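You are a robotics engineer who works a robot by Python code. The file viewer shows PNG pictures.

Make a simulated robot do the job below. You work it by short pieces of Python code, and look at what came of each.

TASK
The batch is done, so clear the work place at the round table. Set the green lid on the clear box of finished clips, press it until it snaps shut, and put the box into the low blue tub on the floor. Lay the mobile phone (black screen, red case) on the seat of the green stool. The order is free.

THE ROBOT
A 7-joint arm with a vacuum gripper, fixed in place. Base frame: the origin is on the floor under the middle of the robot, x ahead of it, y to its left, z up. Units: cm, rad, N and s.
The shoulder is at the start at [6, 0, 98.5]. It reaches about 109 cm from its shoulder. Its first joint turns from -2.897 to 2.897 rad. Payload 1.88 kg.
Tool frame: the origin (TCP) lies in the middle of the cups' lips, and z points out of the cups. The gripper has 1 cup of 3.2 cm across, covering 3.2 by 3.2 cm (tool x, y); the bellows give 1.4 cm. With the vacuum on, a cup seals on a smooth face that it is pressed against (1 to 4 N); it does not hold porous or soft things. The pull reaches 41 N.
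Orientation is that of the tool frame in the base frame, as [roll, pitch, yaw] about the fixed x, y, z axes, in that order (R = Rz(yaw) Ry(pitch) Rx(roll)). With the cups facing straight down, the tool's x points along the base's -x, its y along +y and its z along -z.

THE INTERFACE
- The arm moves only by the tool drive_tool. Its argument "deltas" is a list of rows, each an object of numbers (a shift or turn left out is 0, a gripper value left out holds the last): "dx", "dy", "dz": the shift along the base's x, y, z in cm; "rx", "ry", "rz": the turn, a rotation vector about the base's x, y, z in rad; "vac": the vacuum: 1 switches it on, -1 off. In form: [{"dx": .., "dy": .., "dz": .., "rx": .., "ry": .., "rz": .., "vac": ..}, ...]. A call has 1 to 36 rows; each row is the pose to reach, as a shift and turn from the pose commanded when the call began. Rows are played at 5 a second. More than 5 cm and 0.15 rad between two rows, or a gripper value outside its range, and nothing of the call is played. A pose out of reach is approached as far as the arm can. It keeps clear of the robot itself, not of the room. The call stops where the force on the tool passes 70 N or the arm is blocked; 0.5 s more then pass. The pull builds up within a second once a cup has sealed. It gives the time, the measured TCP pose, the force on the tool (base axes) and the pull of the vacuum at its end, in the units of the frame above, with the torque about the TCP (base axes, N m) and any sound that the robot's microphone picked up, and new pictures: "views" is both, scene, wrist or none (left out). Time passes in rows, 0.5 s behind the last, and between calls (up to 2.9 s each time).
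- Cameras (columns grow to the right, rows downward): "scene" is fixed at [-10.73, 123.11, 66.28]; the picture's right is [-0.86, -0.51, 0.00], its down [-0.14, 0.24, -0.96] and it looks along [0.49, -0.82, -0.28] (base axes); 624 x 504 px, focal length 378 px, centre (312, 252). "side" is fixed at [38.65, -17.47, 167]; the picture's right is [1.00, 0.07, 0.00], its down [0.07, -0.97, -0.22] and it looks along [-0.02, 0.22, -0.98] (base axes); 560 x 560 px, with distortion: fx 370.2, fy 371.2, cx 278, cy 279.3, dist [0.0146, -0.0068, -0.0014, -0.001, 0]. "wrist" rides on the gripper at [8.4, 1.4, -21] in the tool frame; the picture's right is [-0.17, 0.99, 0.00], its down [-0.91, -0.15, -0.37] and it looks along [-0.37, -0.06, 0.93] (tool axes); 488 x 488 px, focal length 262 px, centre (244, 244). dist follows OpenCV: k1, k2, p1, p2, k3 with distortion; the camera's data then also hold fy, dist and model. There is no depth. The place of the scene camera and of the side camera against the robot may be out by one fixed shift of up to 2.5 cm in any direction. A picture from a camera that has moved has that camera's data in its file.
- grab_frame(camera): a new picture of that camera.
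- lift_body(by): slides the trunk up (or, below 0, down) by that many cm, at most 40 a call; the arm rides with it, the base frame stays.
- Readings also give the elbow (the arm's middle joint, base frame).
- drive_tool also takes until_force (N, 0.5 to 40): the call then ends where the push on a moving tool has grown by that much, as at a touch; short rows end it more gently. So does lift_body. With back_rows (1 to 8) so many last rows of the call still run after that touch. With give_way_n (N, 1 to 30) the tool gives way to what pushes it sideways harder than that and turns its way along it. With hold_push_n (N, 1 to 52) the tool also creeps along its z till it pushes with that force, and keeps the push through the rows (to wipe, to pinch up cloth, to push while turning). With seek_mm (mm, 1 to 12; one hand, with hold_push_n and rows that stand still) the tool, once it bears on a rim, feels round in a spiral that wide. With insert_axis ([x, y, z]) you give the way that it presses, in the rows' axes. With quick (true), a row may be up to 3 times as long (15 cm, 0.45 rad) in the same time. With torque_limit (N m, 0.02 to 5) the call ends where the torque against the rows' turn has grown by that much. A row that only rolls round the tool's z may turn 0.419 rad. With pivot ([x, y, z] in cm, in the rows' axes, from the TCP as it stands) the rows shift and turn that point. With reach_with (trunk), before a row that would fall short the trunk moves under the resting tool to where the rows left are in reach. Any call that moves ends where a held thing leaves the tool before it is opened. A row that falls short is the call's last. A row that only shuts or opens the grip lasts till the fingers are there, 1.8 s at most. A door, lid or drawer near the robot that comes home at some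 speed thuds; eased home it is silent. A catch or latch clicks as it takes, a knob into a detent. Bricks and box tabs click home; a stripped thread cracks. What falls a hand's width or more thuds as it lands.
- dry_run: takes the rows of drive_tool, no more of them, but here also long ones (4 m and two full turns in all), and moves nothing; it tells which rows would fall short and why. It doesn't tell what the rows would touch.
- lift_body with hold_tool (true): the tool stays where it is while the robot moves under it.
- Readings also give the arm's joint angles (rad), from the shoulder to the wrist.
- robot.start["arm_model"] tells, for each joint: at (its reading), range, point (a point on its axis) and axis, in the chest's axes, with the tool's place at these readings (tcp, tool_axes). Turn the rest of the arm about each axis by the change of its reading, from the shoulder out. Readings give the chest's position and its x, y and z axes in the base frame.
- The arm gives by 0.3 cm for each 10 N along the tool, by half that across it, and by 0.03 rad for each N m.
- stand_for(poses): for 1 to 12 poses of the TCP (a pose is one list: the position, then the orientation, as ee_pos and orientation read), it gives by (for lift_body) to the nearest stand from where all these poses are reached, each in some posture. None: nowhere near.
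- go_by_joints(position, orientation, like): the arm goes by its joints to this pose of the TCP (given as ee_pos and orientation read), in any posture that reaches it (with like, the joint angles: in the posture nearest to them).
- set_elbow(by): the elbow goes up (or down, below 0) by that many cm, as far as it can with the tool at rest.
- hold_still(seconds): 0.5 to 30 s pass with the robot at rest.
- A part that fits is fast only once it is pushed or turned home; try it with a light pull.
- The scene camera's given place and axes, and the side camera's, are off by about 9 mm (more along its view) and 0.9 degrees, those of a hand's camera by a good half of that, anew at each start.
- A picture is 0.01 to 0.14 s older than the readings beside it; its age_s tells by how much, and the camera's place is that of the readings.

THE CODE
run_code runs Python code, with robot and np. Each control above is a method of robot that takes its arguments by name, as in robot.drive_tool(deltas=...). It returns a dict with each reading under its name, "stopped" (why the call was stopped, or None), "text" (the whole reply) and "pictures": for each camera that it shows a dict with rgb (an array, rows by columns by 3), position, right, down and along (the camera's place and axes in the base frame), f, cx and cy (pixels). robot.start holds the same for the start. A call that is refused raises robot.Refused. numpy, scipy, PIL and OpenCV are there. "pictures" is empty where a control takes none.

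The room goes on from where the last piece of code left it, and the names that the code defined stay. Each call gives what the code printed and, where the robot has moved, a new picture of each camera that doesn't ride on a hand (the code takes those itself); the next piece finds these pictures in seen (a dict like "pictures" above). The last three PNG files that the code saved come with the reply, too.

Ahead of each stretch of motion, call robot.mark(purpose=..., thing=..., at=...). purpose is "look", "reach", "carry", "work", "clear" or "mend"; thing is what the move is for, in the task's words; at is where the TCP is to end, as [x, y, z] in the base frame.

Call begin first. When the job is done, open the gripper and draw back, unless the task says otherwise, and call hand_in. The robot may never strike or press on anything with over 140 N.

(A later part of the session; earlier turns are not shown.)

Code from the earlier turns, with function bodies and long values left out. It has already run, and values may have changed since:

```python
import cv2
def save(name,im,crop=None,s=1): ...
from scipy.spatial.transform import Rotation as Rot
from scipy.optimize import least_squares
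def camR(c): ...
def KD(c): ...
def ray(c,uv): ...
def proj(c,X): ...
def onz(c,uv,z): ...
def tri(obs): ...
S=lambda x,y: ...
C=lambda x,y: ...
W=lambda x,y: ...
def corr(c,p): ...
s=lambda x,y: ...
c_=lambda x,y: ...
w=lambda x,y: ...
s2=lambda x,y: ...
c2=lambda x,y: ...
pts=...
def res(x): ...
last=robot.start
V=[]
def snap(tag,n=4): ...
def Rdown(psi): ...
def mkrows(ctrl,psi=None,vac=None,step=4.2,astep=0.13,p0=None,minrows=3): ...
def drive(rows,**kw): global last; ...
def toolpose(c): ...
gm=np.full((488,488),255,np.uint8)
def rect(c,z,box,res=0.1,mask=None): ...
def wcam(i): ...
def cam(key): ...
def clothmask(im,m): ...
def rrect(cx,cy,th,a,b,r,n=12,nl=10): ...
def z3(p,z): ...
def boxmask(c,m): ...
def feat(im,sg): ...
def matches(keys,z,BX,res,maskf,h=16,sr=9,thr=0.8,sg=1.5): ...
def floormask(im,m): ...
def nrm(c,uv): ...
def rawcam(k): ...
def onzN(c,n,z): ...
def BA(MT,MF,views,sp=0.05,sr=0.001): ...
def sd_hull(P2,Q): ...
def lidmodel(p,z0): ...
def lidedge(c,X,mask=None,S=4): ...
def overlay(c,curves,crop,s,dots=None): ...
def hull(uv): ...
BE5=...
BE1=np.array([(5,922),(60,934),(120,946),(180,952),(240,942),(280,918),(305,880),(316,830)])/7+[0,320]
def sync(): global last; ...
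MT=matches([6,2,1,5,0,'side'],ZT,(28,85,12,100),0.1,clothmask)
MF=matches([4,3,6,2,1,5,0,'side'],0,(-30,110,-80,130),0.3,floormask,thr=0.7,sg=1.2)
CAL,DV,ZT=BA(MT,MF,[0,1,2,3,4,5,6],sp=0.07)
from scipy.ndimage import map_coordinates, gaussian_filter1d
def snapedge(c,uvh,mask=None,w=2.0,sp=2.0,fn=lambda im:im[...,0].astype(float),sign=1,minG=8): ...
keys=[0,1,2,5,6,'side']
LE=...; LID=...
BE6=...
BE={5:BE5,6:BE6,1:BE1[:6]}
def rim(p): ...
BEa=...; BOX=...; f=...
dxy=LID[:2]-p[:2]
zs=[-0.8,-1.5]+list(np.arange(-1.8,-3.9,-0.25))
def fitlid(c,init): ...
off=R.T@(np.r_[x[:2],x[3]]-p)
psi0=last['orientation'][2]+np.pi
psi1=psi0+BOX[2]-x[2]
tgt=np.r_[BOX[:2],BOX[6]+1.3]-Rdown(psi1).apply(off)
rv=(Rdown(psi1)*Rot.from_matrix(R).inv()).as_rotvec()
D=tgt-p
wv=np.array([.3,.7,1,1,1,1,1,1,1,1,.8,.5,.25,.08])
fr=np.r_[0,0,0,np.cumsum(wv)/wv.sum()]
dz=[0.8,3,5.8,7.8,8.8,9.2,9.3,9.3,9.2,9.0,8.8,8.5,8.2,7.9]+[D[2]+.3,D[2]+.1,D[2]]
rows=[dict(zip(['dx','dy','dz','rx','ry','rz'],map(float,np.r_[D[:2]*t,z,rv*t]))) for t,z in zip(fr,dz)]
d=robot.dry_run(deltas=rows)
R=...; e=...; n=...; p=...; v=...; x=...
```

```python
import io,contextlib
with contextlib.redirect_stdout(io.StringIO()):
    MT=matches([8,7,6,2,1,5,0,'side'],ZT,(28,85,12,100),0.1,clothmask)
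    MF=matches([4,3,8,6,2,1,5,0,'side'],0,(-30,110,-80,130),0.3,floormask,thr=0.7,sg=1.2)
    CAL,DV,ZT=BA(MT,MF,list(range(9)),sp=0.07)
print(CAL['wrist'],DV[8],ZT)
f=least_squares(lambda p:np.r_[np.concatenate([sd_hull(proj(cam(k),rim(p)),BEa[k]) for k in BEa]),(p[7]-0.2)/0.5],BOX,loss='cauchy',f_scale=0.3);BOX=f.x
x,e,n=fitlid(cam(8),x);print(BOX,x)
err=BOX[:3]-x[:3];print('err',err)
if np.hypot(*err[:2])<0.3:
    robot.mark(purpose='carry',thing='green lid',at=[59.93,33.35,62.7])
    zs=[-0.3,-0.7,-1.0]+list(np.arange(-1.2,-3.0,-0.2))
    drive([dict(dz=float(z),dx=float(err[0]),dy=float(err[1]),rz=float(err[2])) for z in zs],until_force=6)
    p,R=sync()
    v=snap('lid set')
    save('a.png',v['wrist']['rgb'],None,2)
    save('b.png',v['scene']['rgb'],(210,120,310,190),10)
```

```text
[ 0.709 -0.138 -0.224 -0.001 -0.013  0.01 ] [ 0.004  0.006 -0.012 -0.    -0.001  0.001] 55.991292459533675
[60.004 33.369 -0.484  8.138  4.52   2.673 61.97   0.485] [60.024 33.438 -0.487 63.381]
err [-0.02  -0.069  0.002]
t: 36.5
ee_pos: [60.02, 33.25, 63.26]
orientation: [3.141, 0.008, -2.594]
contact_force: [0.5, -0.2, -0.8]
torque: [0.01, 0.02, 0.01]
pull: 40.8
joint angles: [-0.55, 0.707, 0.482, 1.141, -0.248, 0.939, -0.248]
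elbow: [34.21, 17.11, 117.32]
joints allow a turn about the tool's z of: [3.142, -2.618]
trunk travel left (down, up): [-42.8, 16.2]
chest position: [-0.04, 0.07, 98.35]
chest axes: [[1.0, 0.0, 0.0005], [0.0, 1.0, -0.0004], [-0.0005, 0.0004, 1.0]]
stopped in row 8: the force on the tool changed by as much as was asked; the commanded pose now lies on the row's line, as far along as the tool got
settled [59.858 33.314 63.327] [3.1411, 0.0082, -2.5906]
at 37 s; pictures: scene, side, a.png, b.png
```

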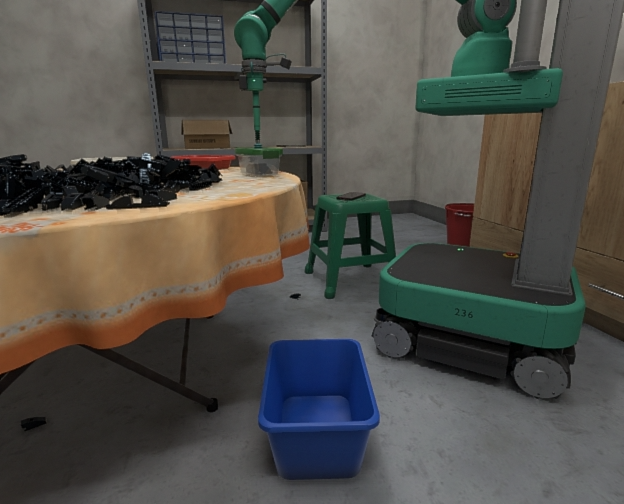

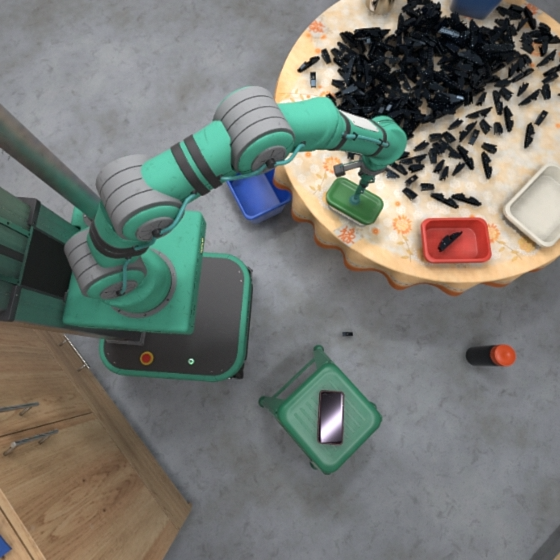

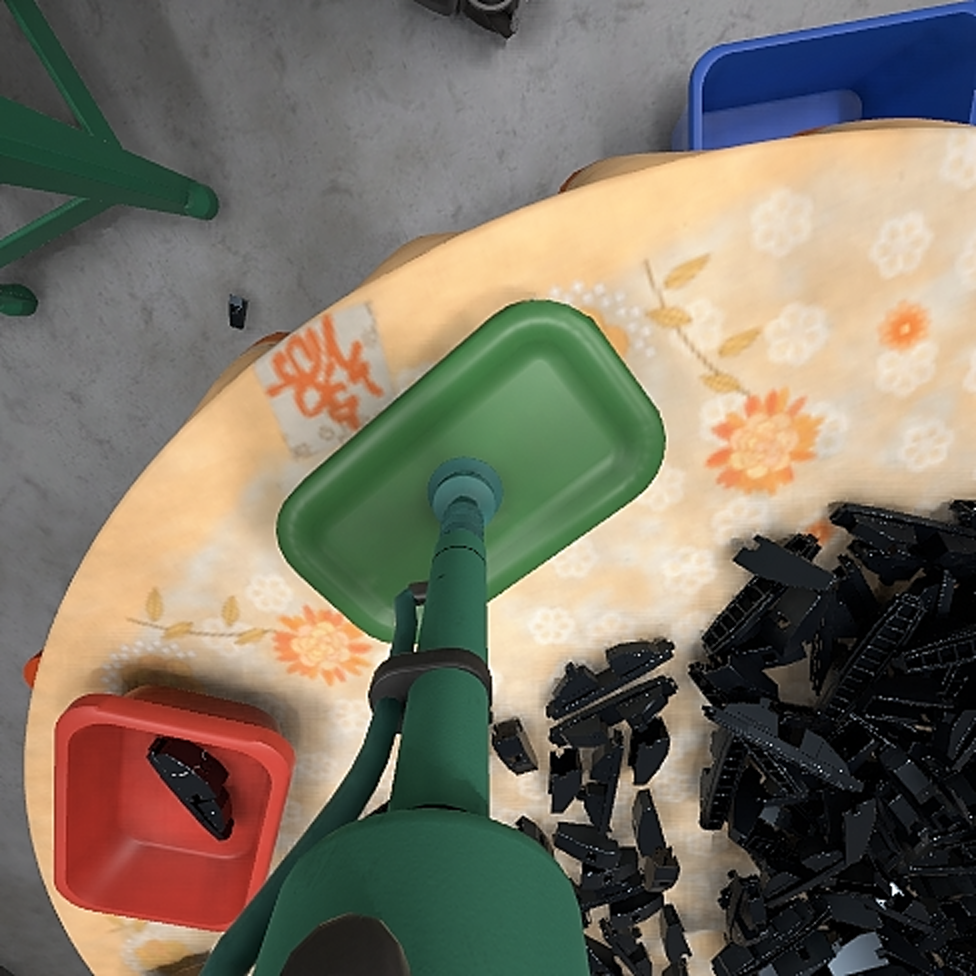

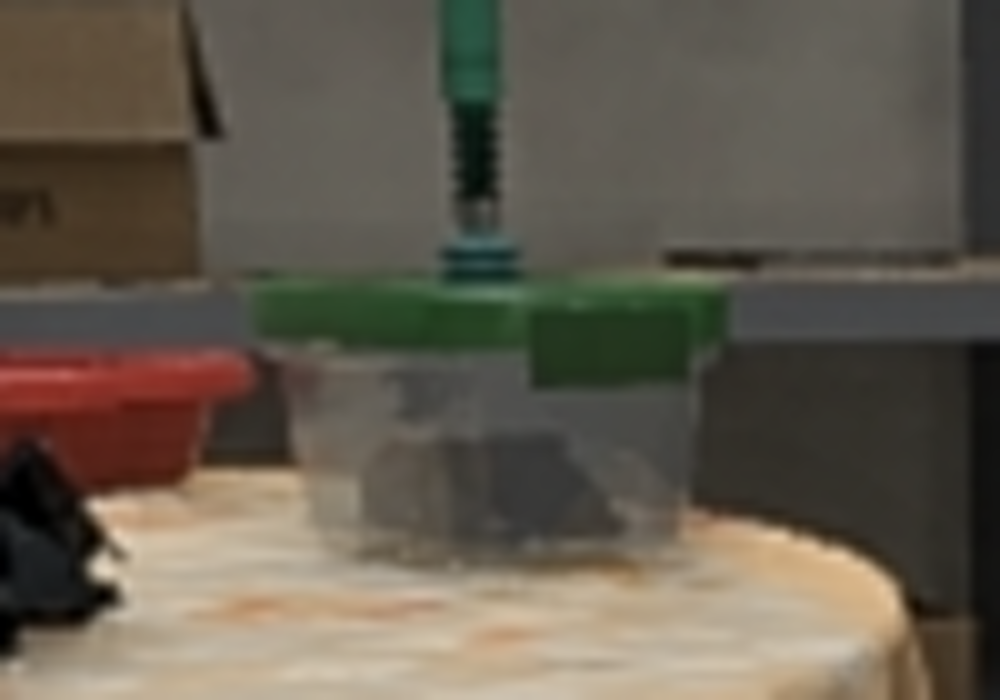

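```python
def relocate(i,refs=(8,5,6,1)):
    DV[i]=np.zeros(6); M=[]
    with contextlib.redirect_stdout(io.StringIO()):
        for k in refs:
            M+=[(m,ZT) for m in matches([i,k],ZT,(28,85,12,100),0.1,clothmask)]
        for k in (8,5): M+=[(m,0) for m in matches([i,k],0,(-30,110,-80,130),0.3,floormask,thr=0.7,sg=1.2)]
    X=np.array([onz(cam(m[2]),m[3],z) for m,z in M]); U=np.array([m[1] for m,z in M])
    f=least_squares(lambda d:np.r_[((proj(corr(V[i]['wrist'],CAL['wrist']+d),X)-U)/0.2).ravel(),d/np.array([.2]*3+[.005]*3)],np.zeros(6),loss='cauchy',x_scale='jac')
    DV[i]=f.x; print('reloc',len(M),f.x)
relocate(9)
x,e,n=fitlid(cam(9),np.r_[x[:3],62]);print(BOX,x,e,n, BOX[:3]-x[:3])
save('a.png',np.hstack([overlay(corr(V[k]['side'],CAL['side']),[],(315,165,395,240),7) for k in (7,8,9)]))
```

```text
reloc 81 [-0.072  0.099  0.121 -0.001  0.    -0.001]
[60.004 33.369 -0.484  8.138  4.52   2.673 61.97   0.485] [60.063 33.292 -0.486 61.996] 0.20044846762579027 241 [-0.059  0.076  0.001]
at 37 s; pictures: a.png
```

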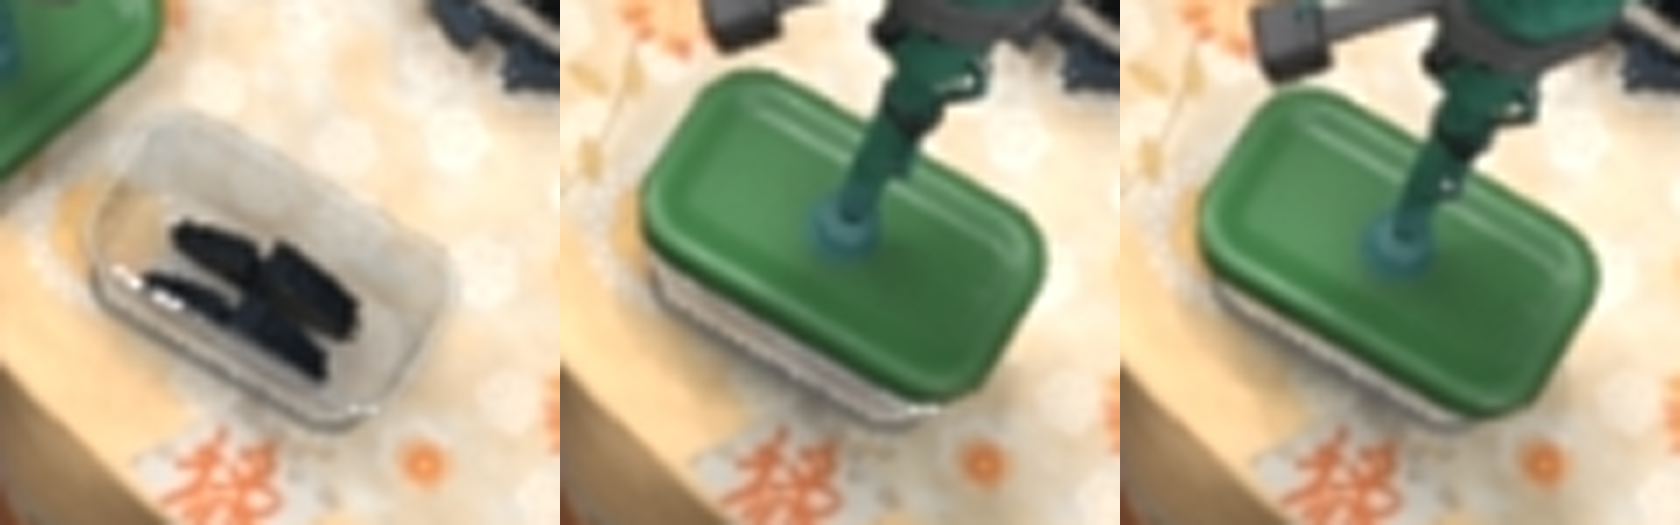

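```python
robot.mark(purpose='work',thing='green lid',at=[59.9,33.35,62.3])
zs=list(np.arange(-0.15,-2.5,-0.15))
drive([dict(dz=float(z),dx=-0.03,dy=0.05) for z in zs],until_force=32)
p,R=sync()
v=snap('pressed')
relocate(10)
x,e,n=fitlid(cam(10),np.r_[x[:3],p[2]-1.32]);print(x,e,n, BOX[:3]-x[:3])
save('a.png',v['wrist']['rgb'],None,2)
save('b.png',v['scene']['rgb'],(210,120,310,190),10)
```

```text
t: 40.2
ee_pos: [59.96, 33.41, 61.98]
orientation: [-3.139, 0.005, -2.593]
contact_force: [-1.8, -2.1, 16.7]
torque: [-0.06, 0.07, 0.01]
pull: 41.0
joint angles: [-0.553, 0.733, 0.485, 1.124, -0.246, 0.927, -0.239]
elbow: [34.34, 17.44, 116.17]
joints allow a turn about the tool's z of: [3.142, -2.793]
trunk travel left (down, up): [-42.8, 16.2]
chest position: [-0.2, 0.01, 98.49]
chest axes: [[1.0, 0.0, 0.0015], [0.0, 1.0, 0.0003], [-0.0015, -0.0003, 1.0]]
heard: snap
settled [60.016 33.362 61.891] [-3.1401, 0.0047, -2.5929]
reloc 76 [ 0.079 -0.049 -0.096  0.    -0.001  0.001]
[59.972 33.421 -0.486 61.068] 0.10228383583741163 246 [ 0.032 -0.053  0.001]
at 40 s; pictures: scene, side, a.png, b.png
```

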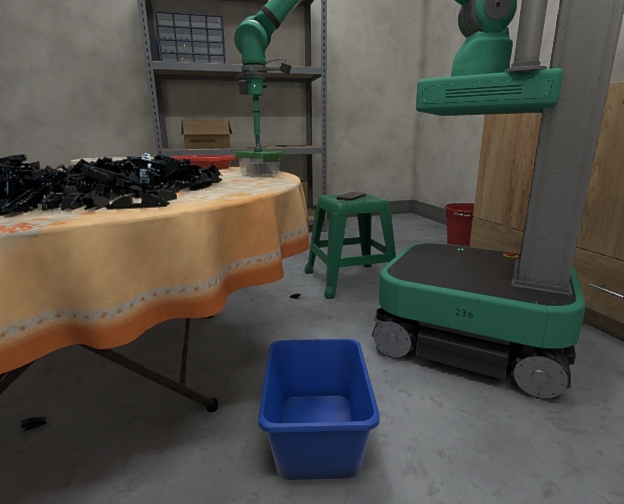

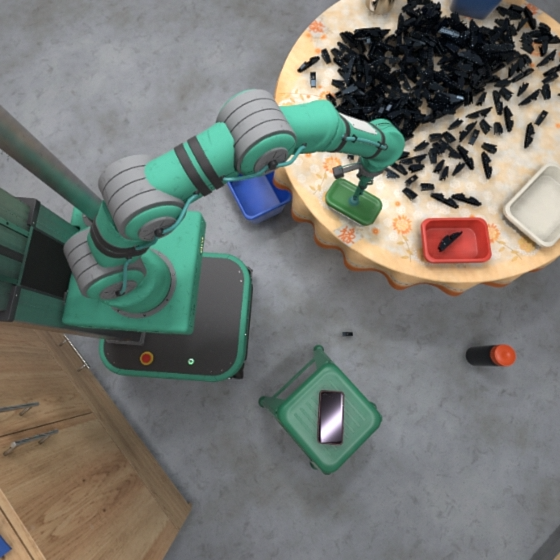

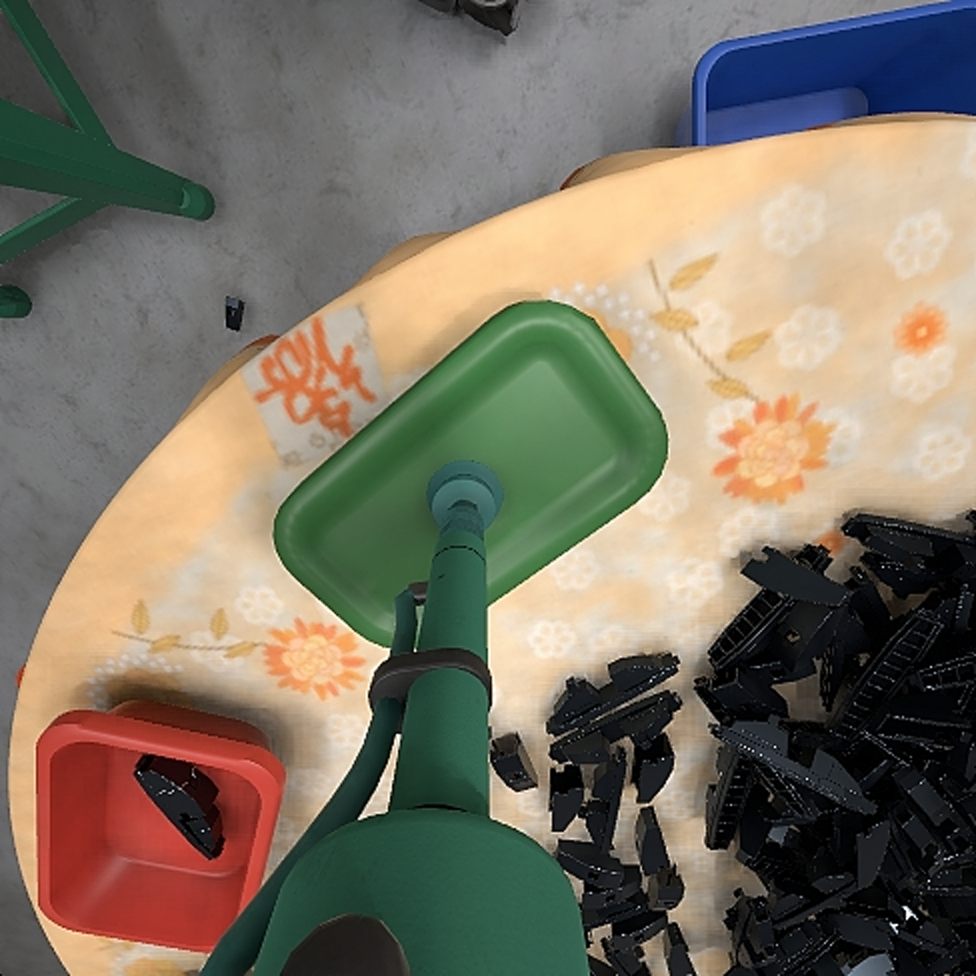

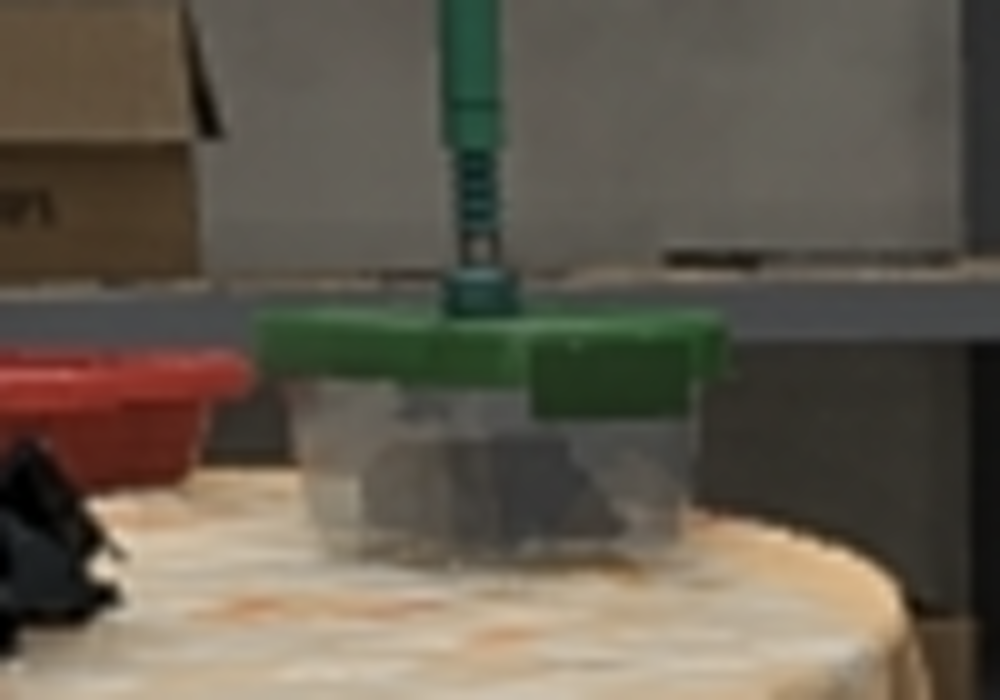

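```python
T0=np.array([24.5,61.5,np.radians(-59.5),15.5,11,2.5,16.5,1.0])
bl=lambda im:im[...,0].astype(float)-im[...,2].astype(float)
for k in ['t1','t2','t3','t4']: print(tri([(cam(0 if n=='wrist' else n),uv) for n,uv in pts[k]]))
TUB=T0
for wv in (5,3,2):
    TE={k:snapedge(cam(k),hull(proj(cam(k),rim(TUB))),None if isinstance(k,str) else gm,w=wv,fn=bl,minG=12) for k in (0,1,2,5,6,'side')}
    f=least_squares(lambda p:np.r_[np.concatenate([sd_hull(proj(cam(k),rim(p)),TE[k]) for k in TE]),(p[7]-1)/0.3],TUB,loss='cauchy',f_scale=0.4);TUB=f.x
    print(TUB,np.degrees(TUB[2]),np.median(abs(f.fun)))
print('hem',tri([(cam('side'),s(368,510)[1]),(cam(0),w(545,458)[1])]),tri([(cam('side'),s(333,295)[1]),(cam(0),w(692,402)[1]),(cam(1),w(487,204)[1])]))
BX=(0,60,25,90)
def draw(im,P2,col,res=0.1): cv2.polylines(im,[np.c_[(P2[:,0]-BX[0])/res,(BX[3]-P2[:,1])/res].astype(np.int32)],True,col,1,cv2.LINE_AA)
ims=[]
for k,z in ((0,0.4),(0,39.5),(0,56)):
    im=rect(cam(k),z,BX)[0]; draw(im,rrect(*TUB[:6]),(255,0,255)); draw(im,rrect(*TUB[:3],8.7,4.9,3),(0,255,0)); ims.append(im)
save('a.png',np.hstack(ims))
save('b.png',V[10]['scene']['rgb'],(200,0,330,170),6)
```

```text
(array([25.89, 79.67, 16.49]), [array([ 0.2, -0.3]), array([3., 1.]), array([0.4, 1.4])])
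(array([ 8.39, 68.79, 16.27]), [array([-0.1, -0.1]), array([-0.4, -0. ]), array([-0.2, -0.1])])
(array([23.15, 44.  , 16.01]), [array([-1.5, -0.6]), array([-2.6,  0.5]), array([-1.4,  0.4])])
(array([41.03, 54.83, 16.19]), [array([-0.2,  0.1]), array([2. , 0.7]), array([0.9, 1.6])])
[24.656 62.099 -1.028 15.596 11.578  3.021 15.74   0.775] -58.89235977080492 0.058759043137683875
[24.654 62.099 -1.028 15.599 11.582  3.012 15.729  0.746] -58.88527687206084 0.08883498116975375
[24.655 62.099 -1.028 15.598 11.581  3.021 15.734  0.762] -58.886673414070586 0.09323161684565662
hem (array([33.8 , 48.35, 41.73]), [array([-0.8,  0.7]), array([1.1, 1. ])]) (array([29.75, 67.07, 40.17]), [array([-0.5,  0.1]), array([-0.2,  0.7]), array([0.8, 0.3])])
at 40 s; pictures: a.png, b.png
```

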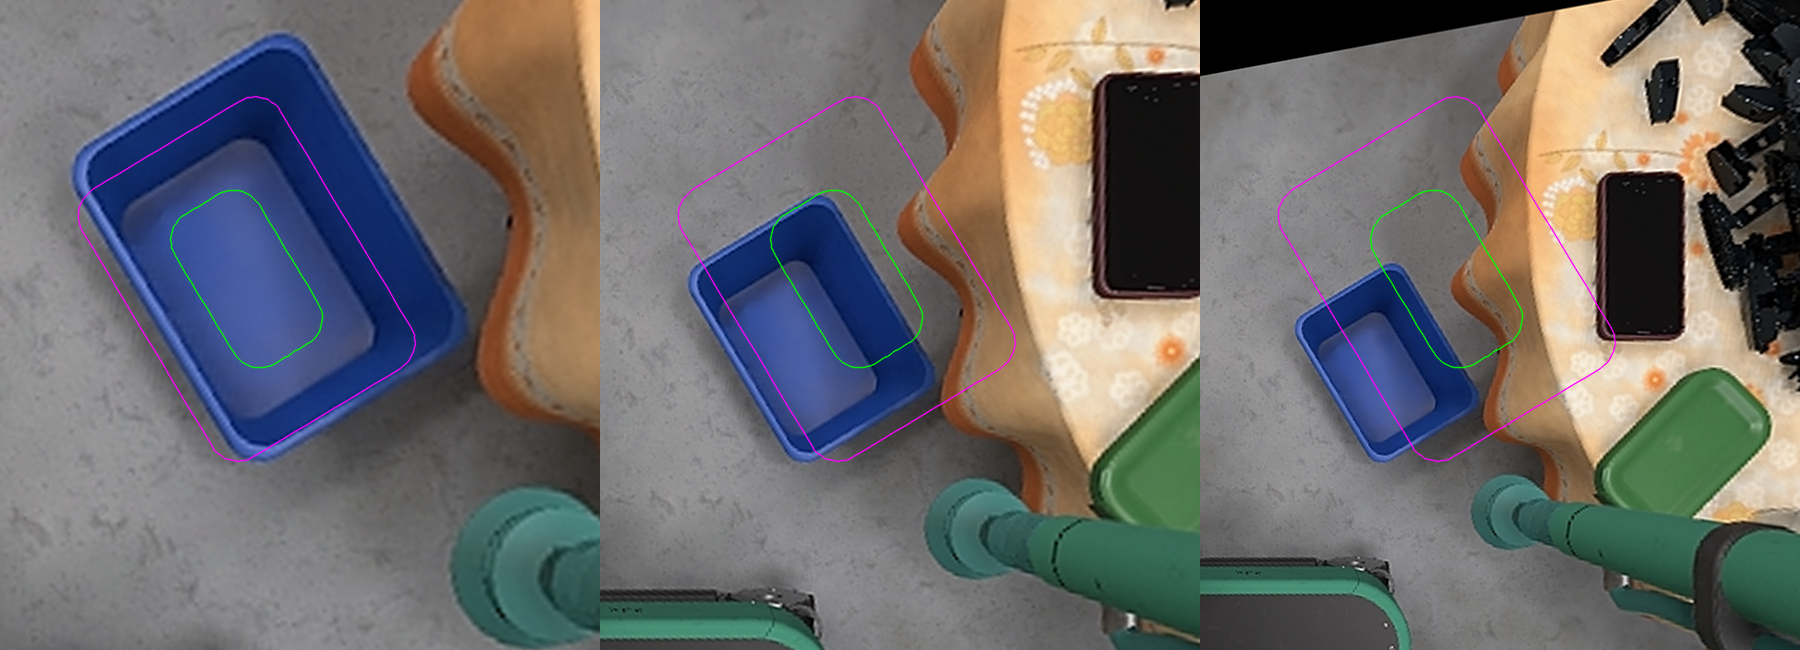

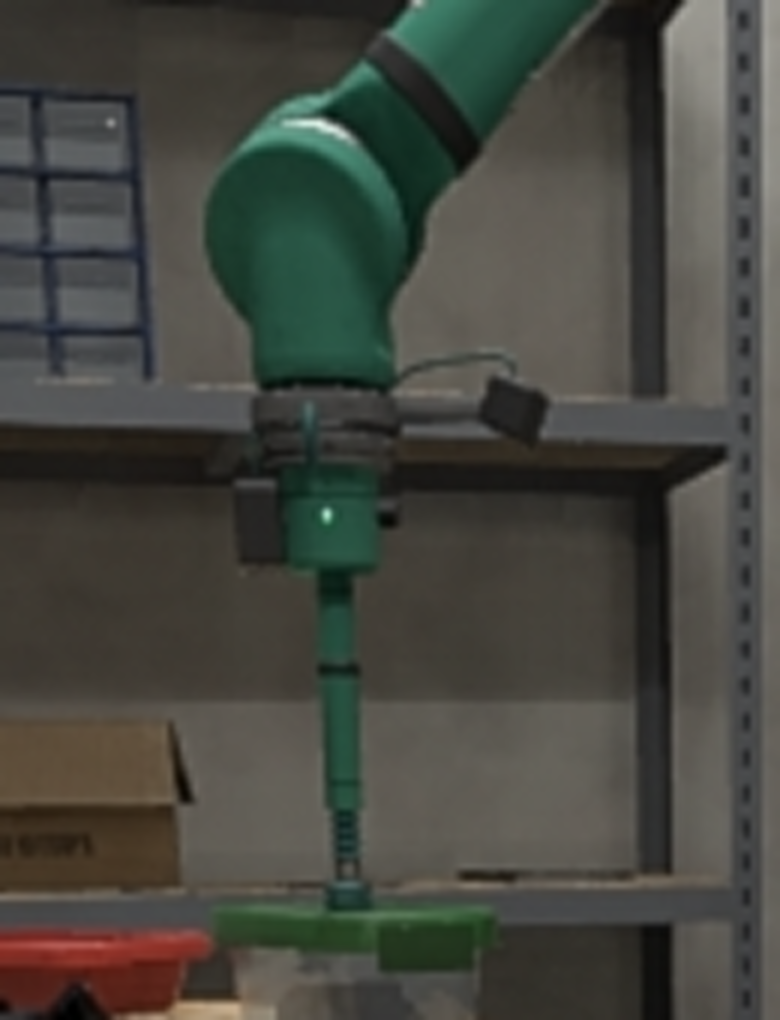

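```python
robot.mark(purpose='carry',thing='clear box of finished clips',at=[23.4,60.6,6.8])
drive([dict(dz=z) for z in (0.6,1.3,2.0,3.0,4.2,5.0)])
p,R=sync()
v=snap('lifted')
save('b.png',v['scene']['rgb'],(210,120,310,190),10)
```

```text
t: 41.8
ee_pos: [59.97, 33.35, 65.99]
orientation: [-3.14, -0.001, -2.593]
contact_force: [0.6, -0.4, -0.8]
torque: [-0.02, -0.01, -0.02]
pull: 40.4
joint angles: [-0.553, 0.672, 0.463, 1.154, -0.267, 0.998, -0.262]
elbow: [33.33, 16.83, 118.72]
joints allow a turn about the tool's z of: [3.316, -2.618]
trunk travel left (down, up): [-42.8, 16.2]
chest position: [-0.08, 0.08, 98.49]
chest axes: [[1.0, 0.0, 0.0005], [0.0, 1.0, -0.0004], [-0.0005, 0.0004, 1.0]]
settled [59.914 33.245 66.016] [-3.1406, -0.0018, -2.5897]
at 42 s; pictures: scene, side, b.png
```

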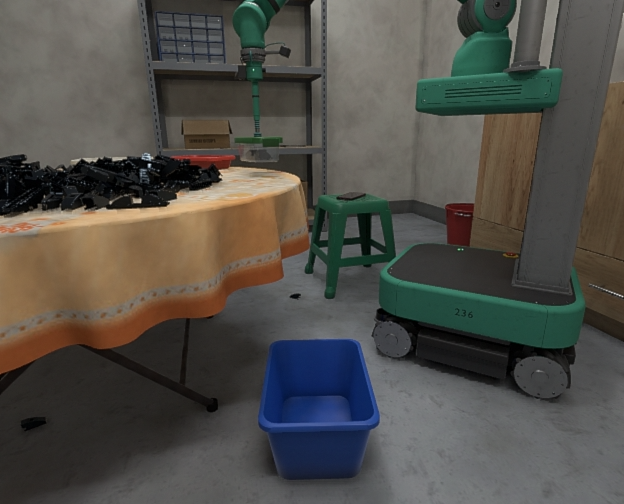

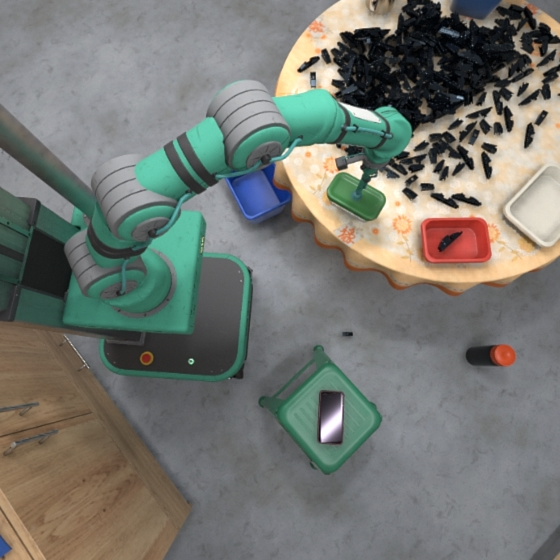

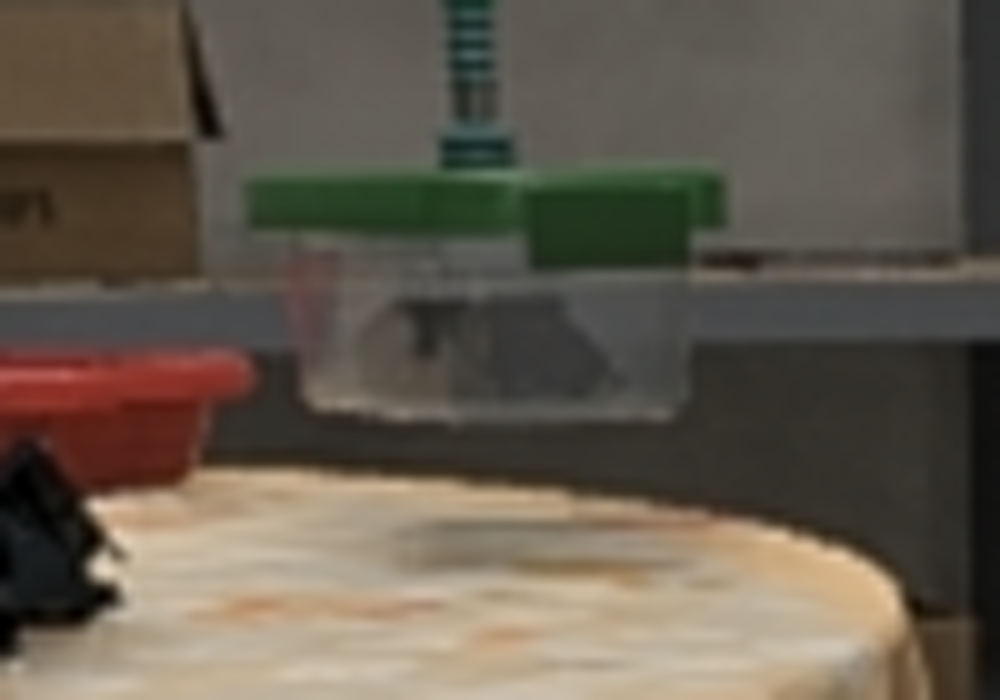

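```python
rows=mkrows([[38,43,68],[22.8,60.1,64]],psi=np.radians(0.5),step=4.0)
end=dict(rows[-1]); end['dz']-=21
d=robot.dry_run(deltas=rows+[end]);print(len(rows),d['text'])
if 'every row' in d['text']:
    robot.mark(purpose='carry',thing='clear box of finished clips',at=[23.4,60.6,6.8])
    drive(rows); p,R=sync()
    v=snap('over tub')
    c=cam(len(V)-1)
    save('a.png',overlay(c,[proj(c,z3(rrect(p[0],p[1],TUB[2],8.7,4.9,3),z)) for z in (40,16,0.4)],(0,0,488,488),2))
```

```text
14 every row is in reach
t: 45.1
ee_pos: [22.65, 60.25, 63.76]
orientation: [-3.141, -0.002, -3.128]
contact_force: [-0.3, -0.3, -0.6]
torque: [0.0, -0.03, -0.03]
pull: 40.2
joint angles: [-1.3, 0.656, 0.538, 1.133, -0.25, 0.951, 1.033]
elbow: [14.59, 31.02, 117.73]
joints allow a turn about the tool's z of: [1.92, -4.014]
trunk travel left (down, up): [-42.8, 16.2]
chest position: [-0.08, 0.08, 98.49]
chest axes: [[1.0, 0.0, 0.0005], [0.0, 1.0, -0.0004], [-0.0005, 0.0004, 1.0]]
settled [22.637 60.338 63.88 ] [-3.1415, 0.0001, -3.1285]
at 45 s; pictures: scene, side, a.png
```

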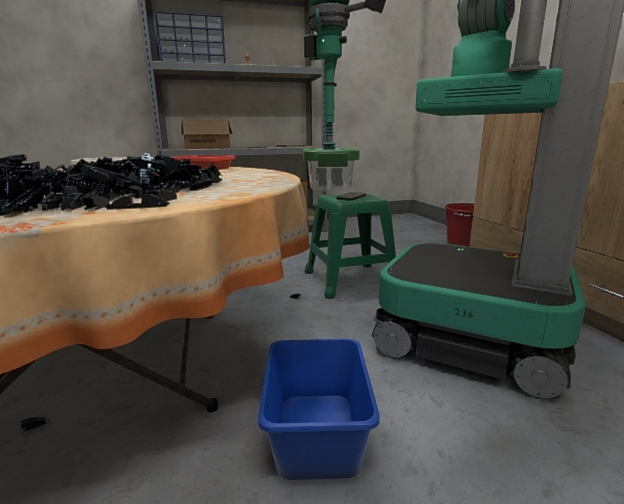

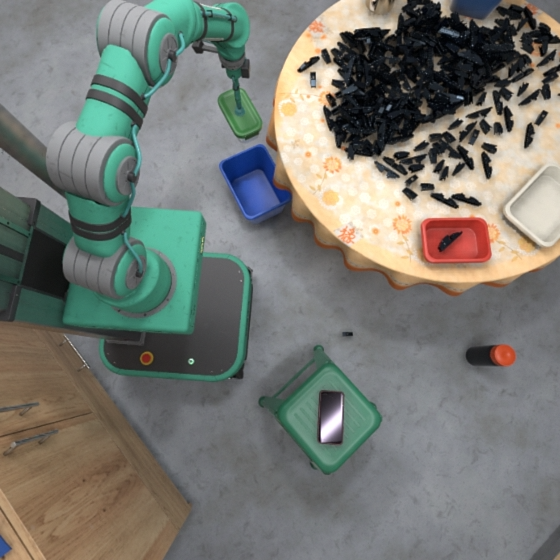

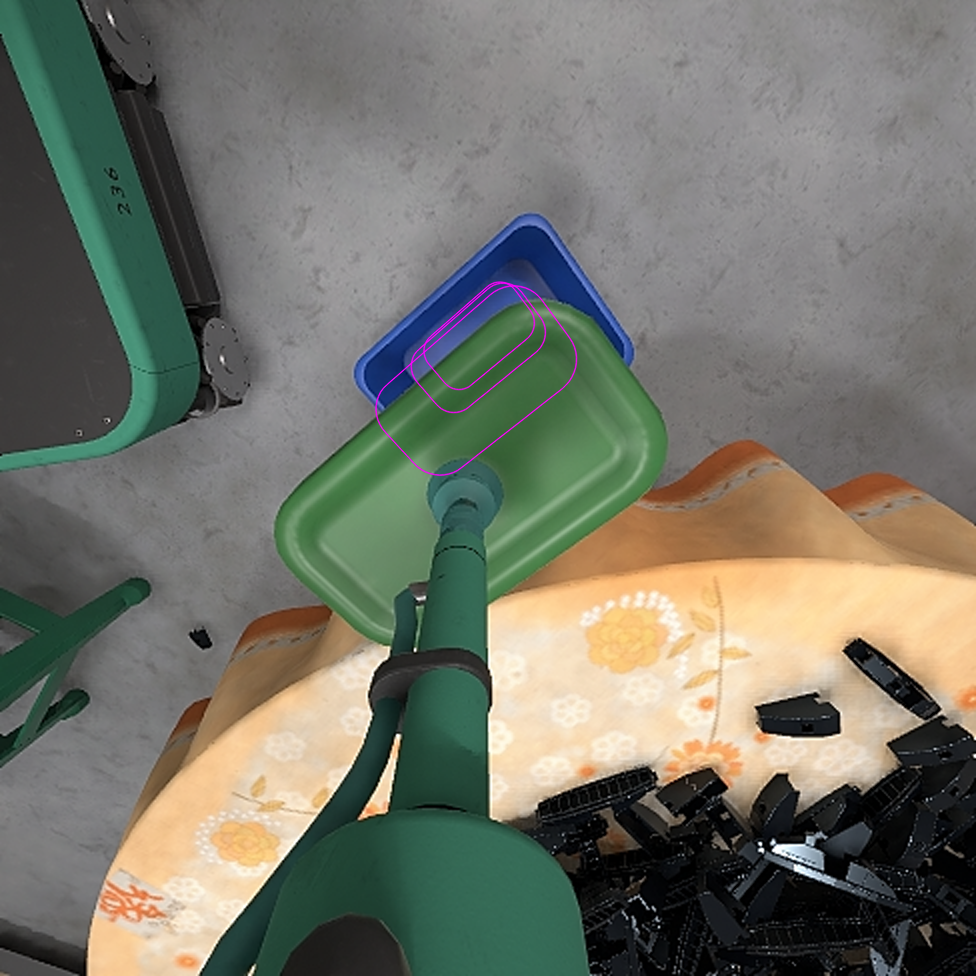

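```python
robot.mark(purpose='carry',thing='clear box of finished clips',at=[23.4,60.6,6.8])
last=robot.lift_body(by=-37);print(last['text'])
p,R=sync()
v=snap('above tub')
c=cam(len(V)-1)
save('a.png',overlay(c,[proj(c,z3(rrect(23.5,60.6,TUB[2],8.7,4.9,3),z)) for z in (16,0.4)],(0,0,488,488),2))
save('b.png',v['scene']['rgb'],(220,100,440,490),3)
print(robot.dry_run(deltas=[dict(dx=23.5-p[0],dy=60.6-p[1],dz=5.5-p[2])])['text'])
```

```text
t: 50.9
ee_pos: [22.67, 60.29, 26.88]
orientation: [-3.141, -0.002, -3.128]
contact_force: [0.0, -0.1, -0.8]
torque: [0.0, -0.02, -0.01]
pull: 40.3
joint angles: [-1.3, 0.646, 0.569, 1.108, -0.25, 0.955, 1.033]
elbow: [14.44, 30.75, 81.2]
trunk travel left (down, up): [-5.8, 53.2]
chest position: [0.03, 0.03, 61.8]
chest axes: [[1.0, 0.0, 0.0005], [0.0, 1.0, -0.0004], [-0.0005, 0.0004, 1.0]]
settled [22.667 60.485 26.938] [-3.1414, -0.0014, -3.1286]
every row is in reach
at 51 s; pictures: scene, side, a.png, b.png
```

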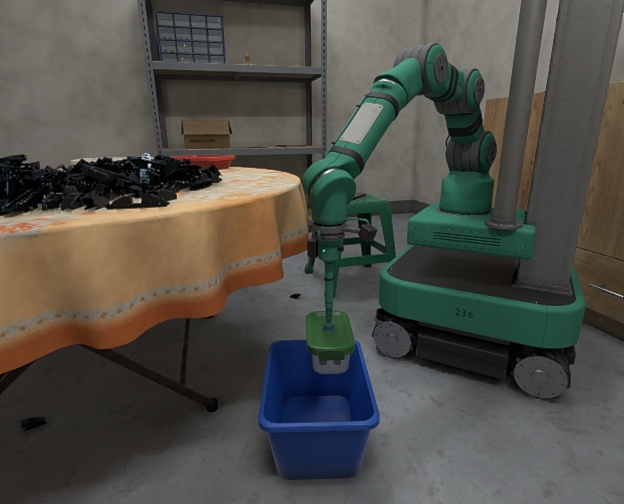

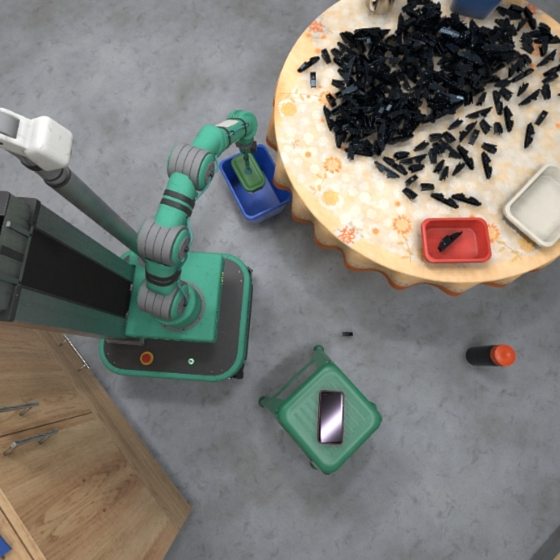

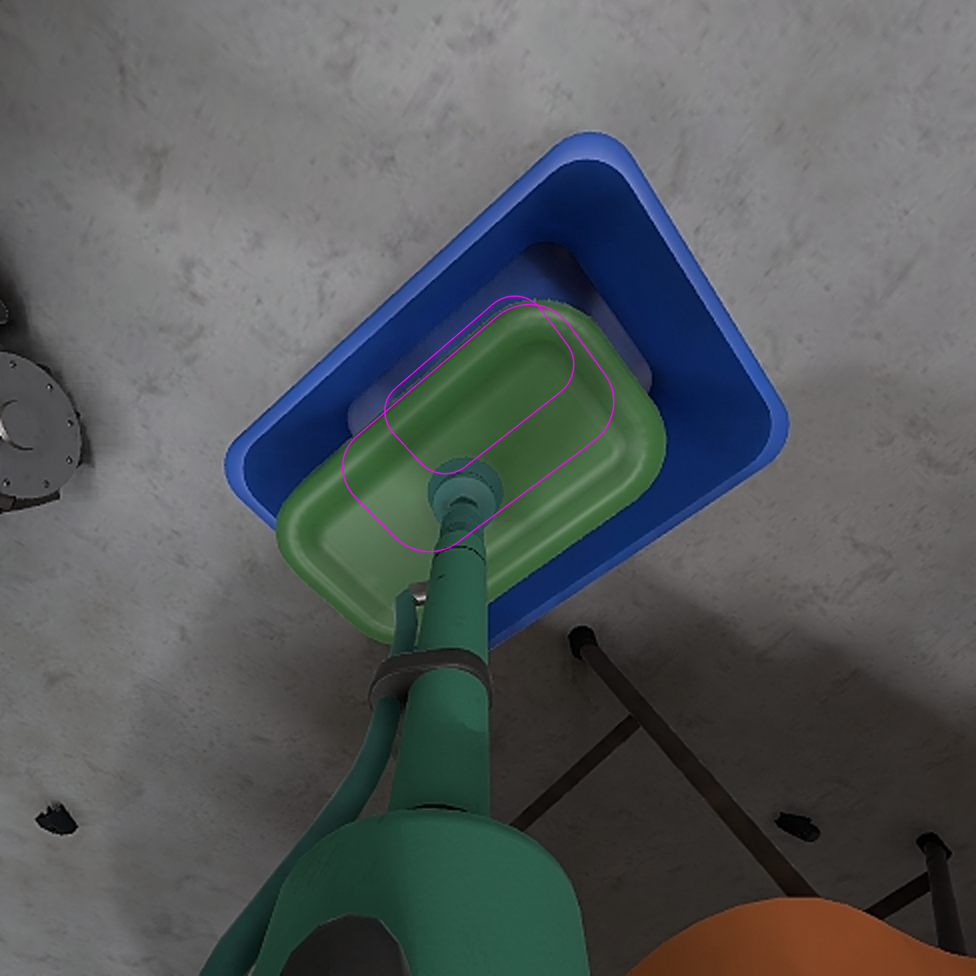

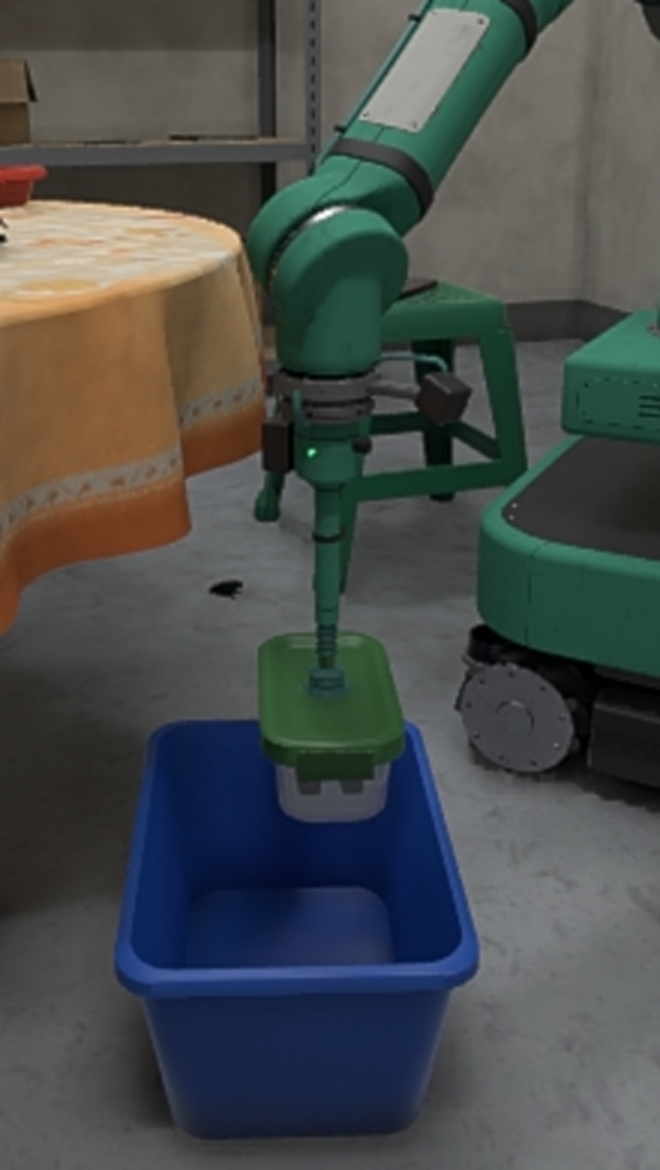

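```python
robot.mark(purpose='carry',thing='clear box of finished clips',at=[23.3,60.7,6.8])
drive(mkrows([[23.3,60.7,9.0]],step=3.0))
if last['stopped'] is None:
    drive([dict(dz=float(z)) for z in [-0.5,-1.0]+list(np.arange(-1.3,-3.6,-0.25))],until_force=4)
p,R=sync()
v=snap('in tub')
save('a.png',v['wrist']['rgb'],None,2)
save('b.png',v['scene']['rgb'],(220,150,440,490),3)
```

```text
t: 53.1
ee_pos: [23.3, 60.55, 8.63]
orientation: [-3.141, -0.002, -3.128]
contact_force: [0.1, 0.5, -1.2]
torque: [0.0, 0.0, 0.03]
pull: 40.3
joint angles: [-1.29, 1.025, 0.586, 0.88, -0.194, 0.759, 1.079]
elbow: [16.16, 35.21, 67.17]
joints allow a turn about the tool's z of: [1.92, -4.014]
trunk travel left (down, up): [-5.8, 53.2]
chest position: [0.03, 0.03, 61.8]
chest axes: [[1.0, 0.0, 0.0005], [0.0, 1.0, -0.0005], [-0.0005, 0.0005, 1.0]]
t: 55.3
ee_pos: [23.31, 60.59, 6.76]
orientation: [-3.141, 0.0, -3.128]
contact_force: [-0.1, 1.4, -0.8]
torque: [0.01, -0.06, -0.03]
pull: 40.8
joint angles: [-1.292, 1.075, 0.578, 0.846, -0.192, 0.747, 1.084]
elbow: [16.29, 35.54, 65.83]
joints allow a turn about the tool's z of: [1.92, -4.014]
trunk travel left (down, up): [-6.1, 52.9]
chest position: [0.03, 0.03, 61.79]
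chest axes: [[1.0, 0.0, 0.0005], [0.0, 1.0, -0.0005], [-0.0005, 0.0005, 1.0]]
stopped in row 8: the force on the tool changed by as much as was asked; the commanded pose now lies on the row's line, as far along as the tool got
settled [23.387 60.602  6.884] [-3.141, 0.0004, -3.1267]
at 55 s; pictures: scene, side, a.png, b.png
```

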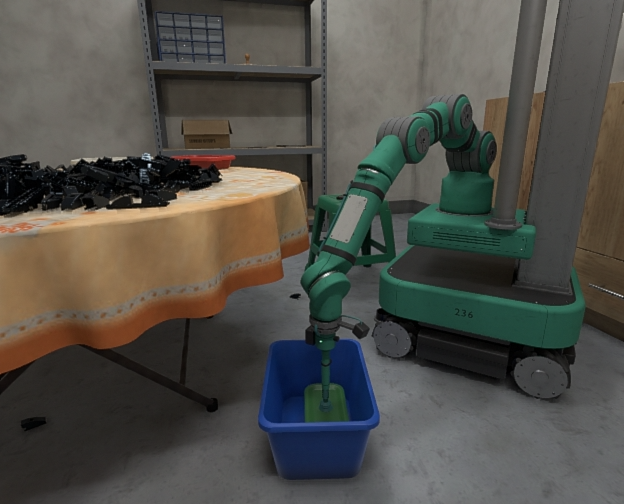

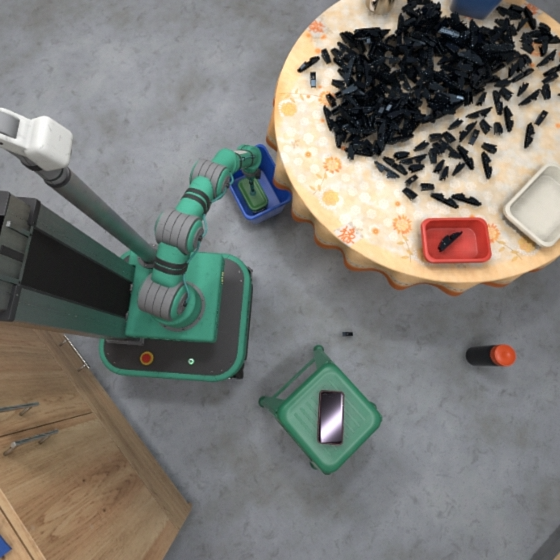

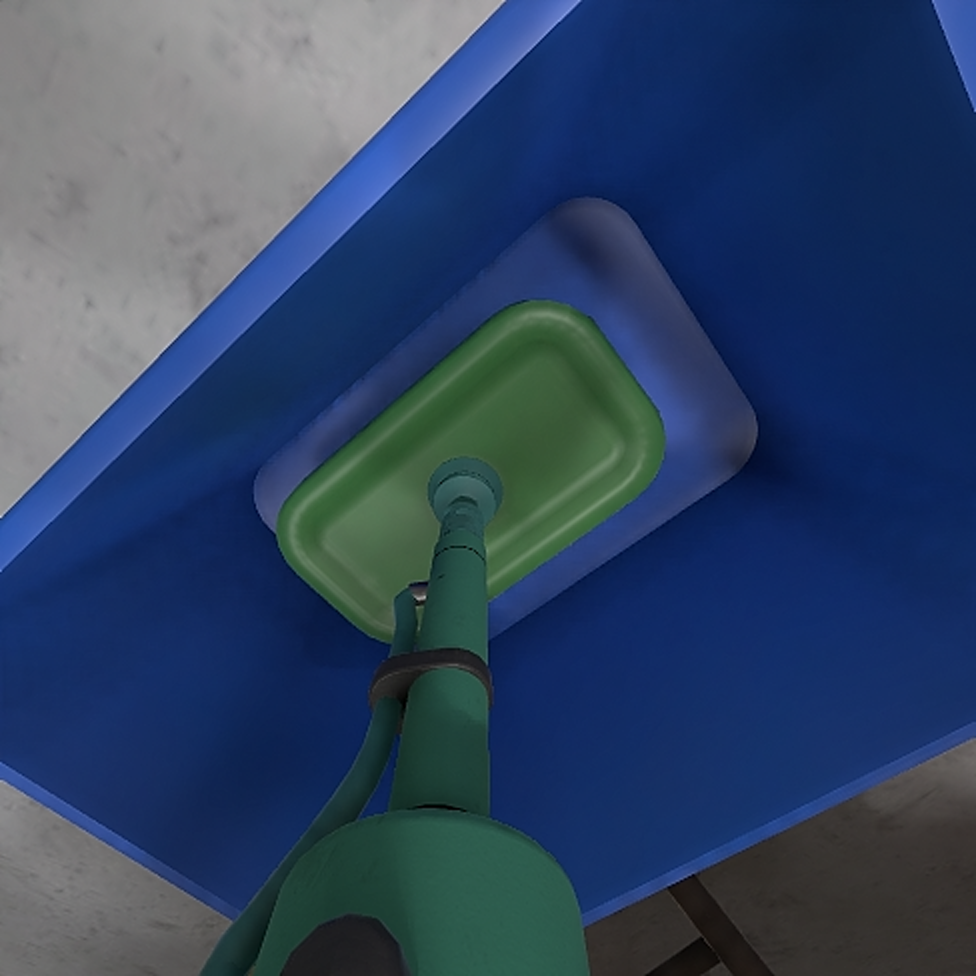

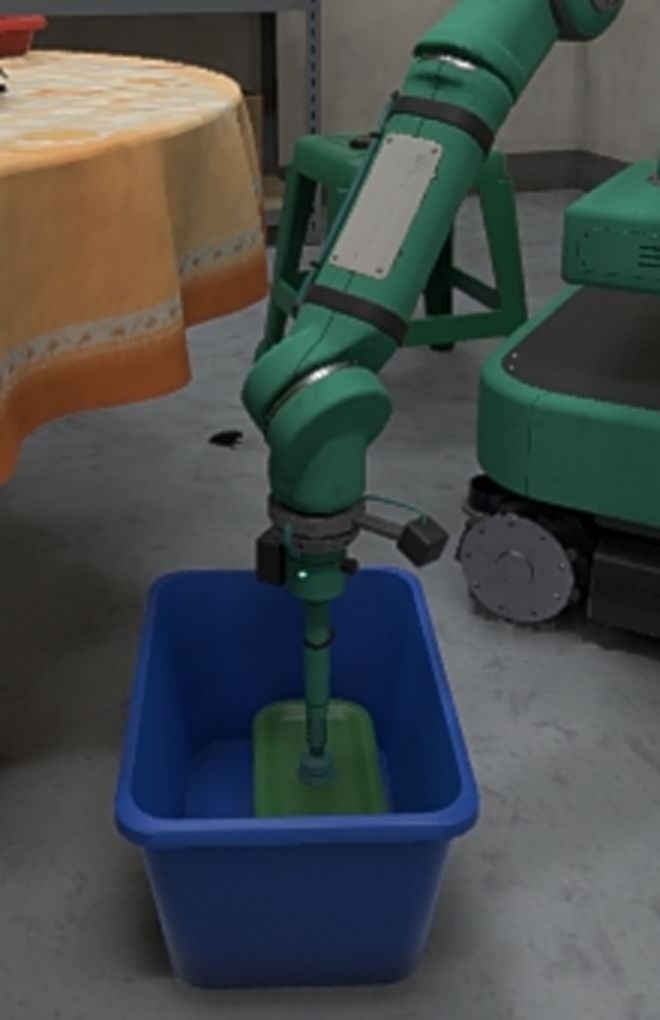

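```python
robot.mark(purpose='clear',thing='clear box of finished clips',at=[19.5,57,38])
drive([dict(dz=-0.18),dict(dz=-0.18),dict(dz=-0.18,vac=-1),dict(dz=-0.18)])
if last['pull']<2:
    drive(mkrows([[22.8,60,22],[19.5,57,38]],step=4.0))
p,R=sync()
v=snap('done')
save('a.png',v['wrist']['rgb'],None,2)
save('b.png',np.hstack([V[0]['side']['rgb'][:490,200:],v['side']['rgb'][:490,200:]]),None,2)
```

```text
t: 56.5
ee_pos: [23.3, 60.64, 6.52]
orientation: [-3.141, 0.0, -3.128]
contact_force: [-0.2, 0.8, 1.3]
mean force: [-0.05, -0.27, 2.25]
torque: [-0.03, -0.01, -0.03]
pull: 0.1
joint angles: [-1.292, 1.08, 0.576, 0.841, -0.192, 0.745, 1.086]
elbow: [15.69, 35.62, 65.11]
joints allow a turn about the tool's z of: [1.92, -4.014]
trunk travel left (down, up): [-6.1, 52.9]
chest position: [0.13, 0.13, 61.73]
chest axes: [[1.0, 0.0, 0.0], [0.0, 1.0, -0.0016], [0.0, 0.0016, 1.0]]
t: 59.1
ee_pos: [19.65, 56.68, 38.03]
orientation: [3.141, 0.0, -3.128]
contact_force: [0.0, 1.1, 0.4]
torque: [0.0, -0.02, 0.0]
pull: 0.0
joint angles: [-1.335, 0.375, 0.555, 1.295, -0.288, 1.07, 1.035]
elbow: [11.87, 25.04, 89.06]
joints allow a turn about the tool's z of: [1.92, -4.014]
trunk travel left (down, up): [-6.1, 52.9]
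chest position: [0.12, 0.12, 61.73]
chest axes: [[1.0, 0.0, 0.0002], [0.0, 1.0, -0.0014], [-0.0002, 0.0014, 1.0]]
settled [19.694 56.835 38.068] [3.1412, 0.0023, -3.1277]
at 59 s; pictures: scene, side, a.png, b.png
```

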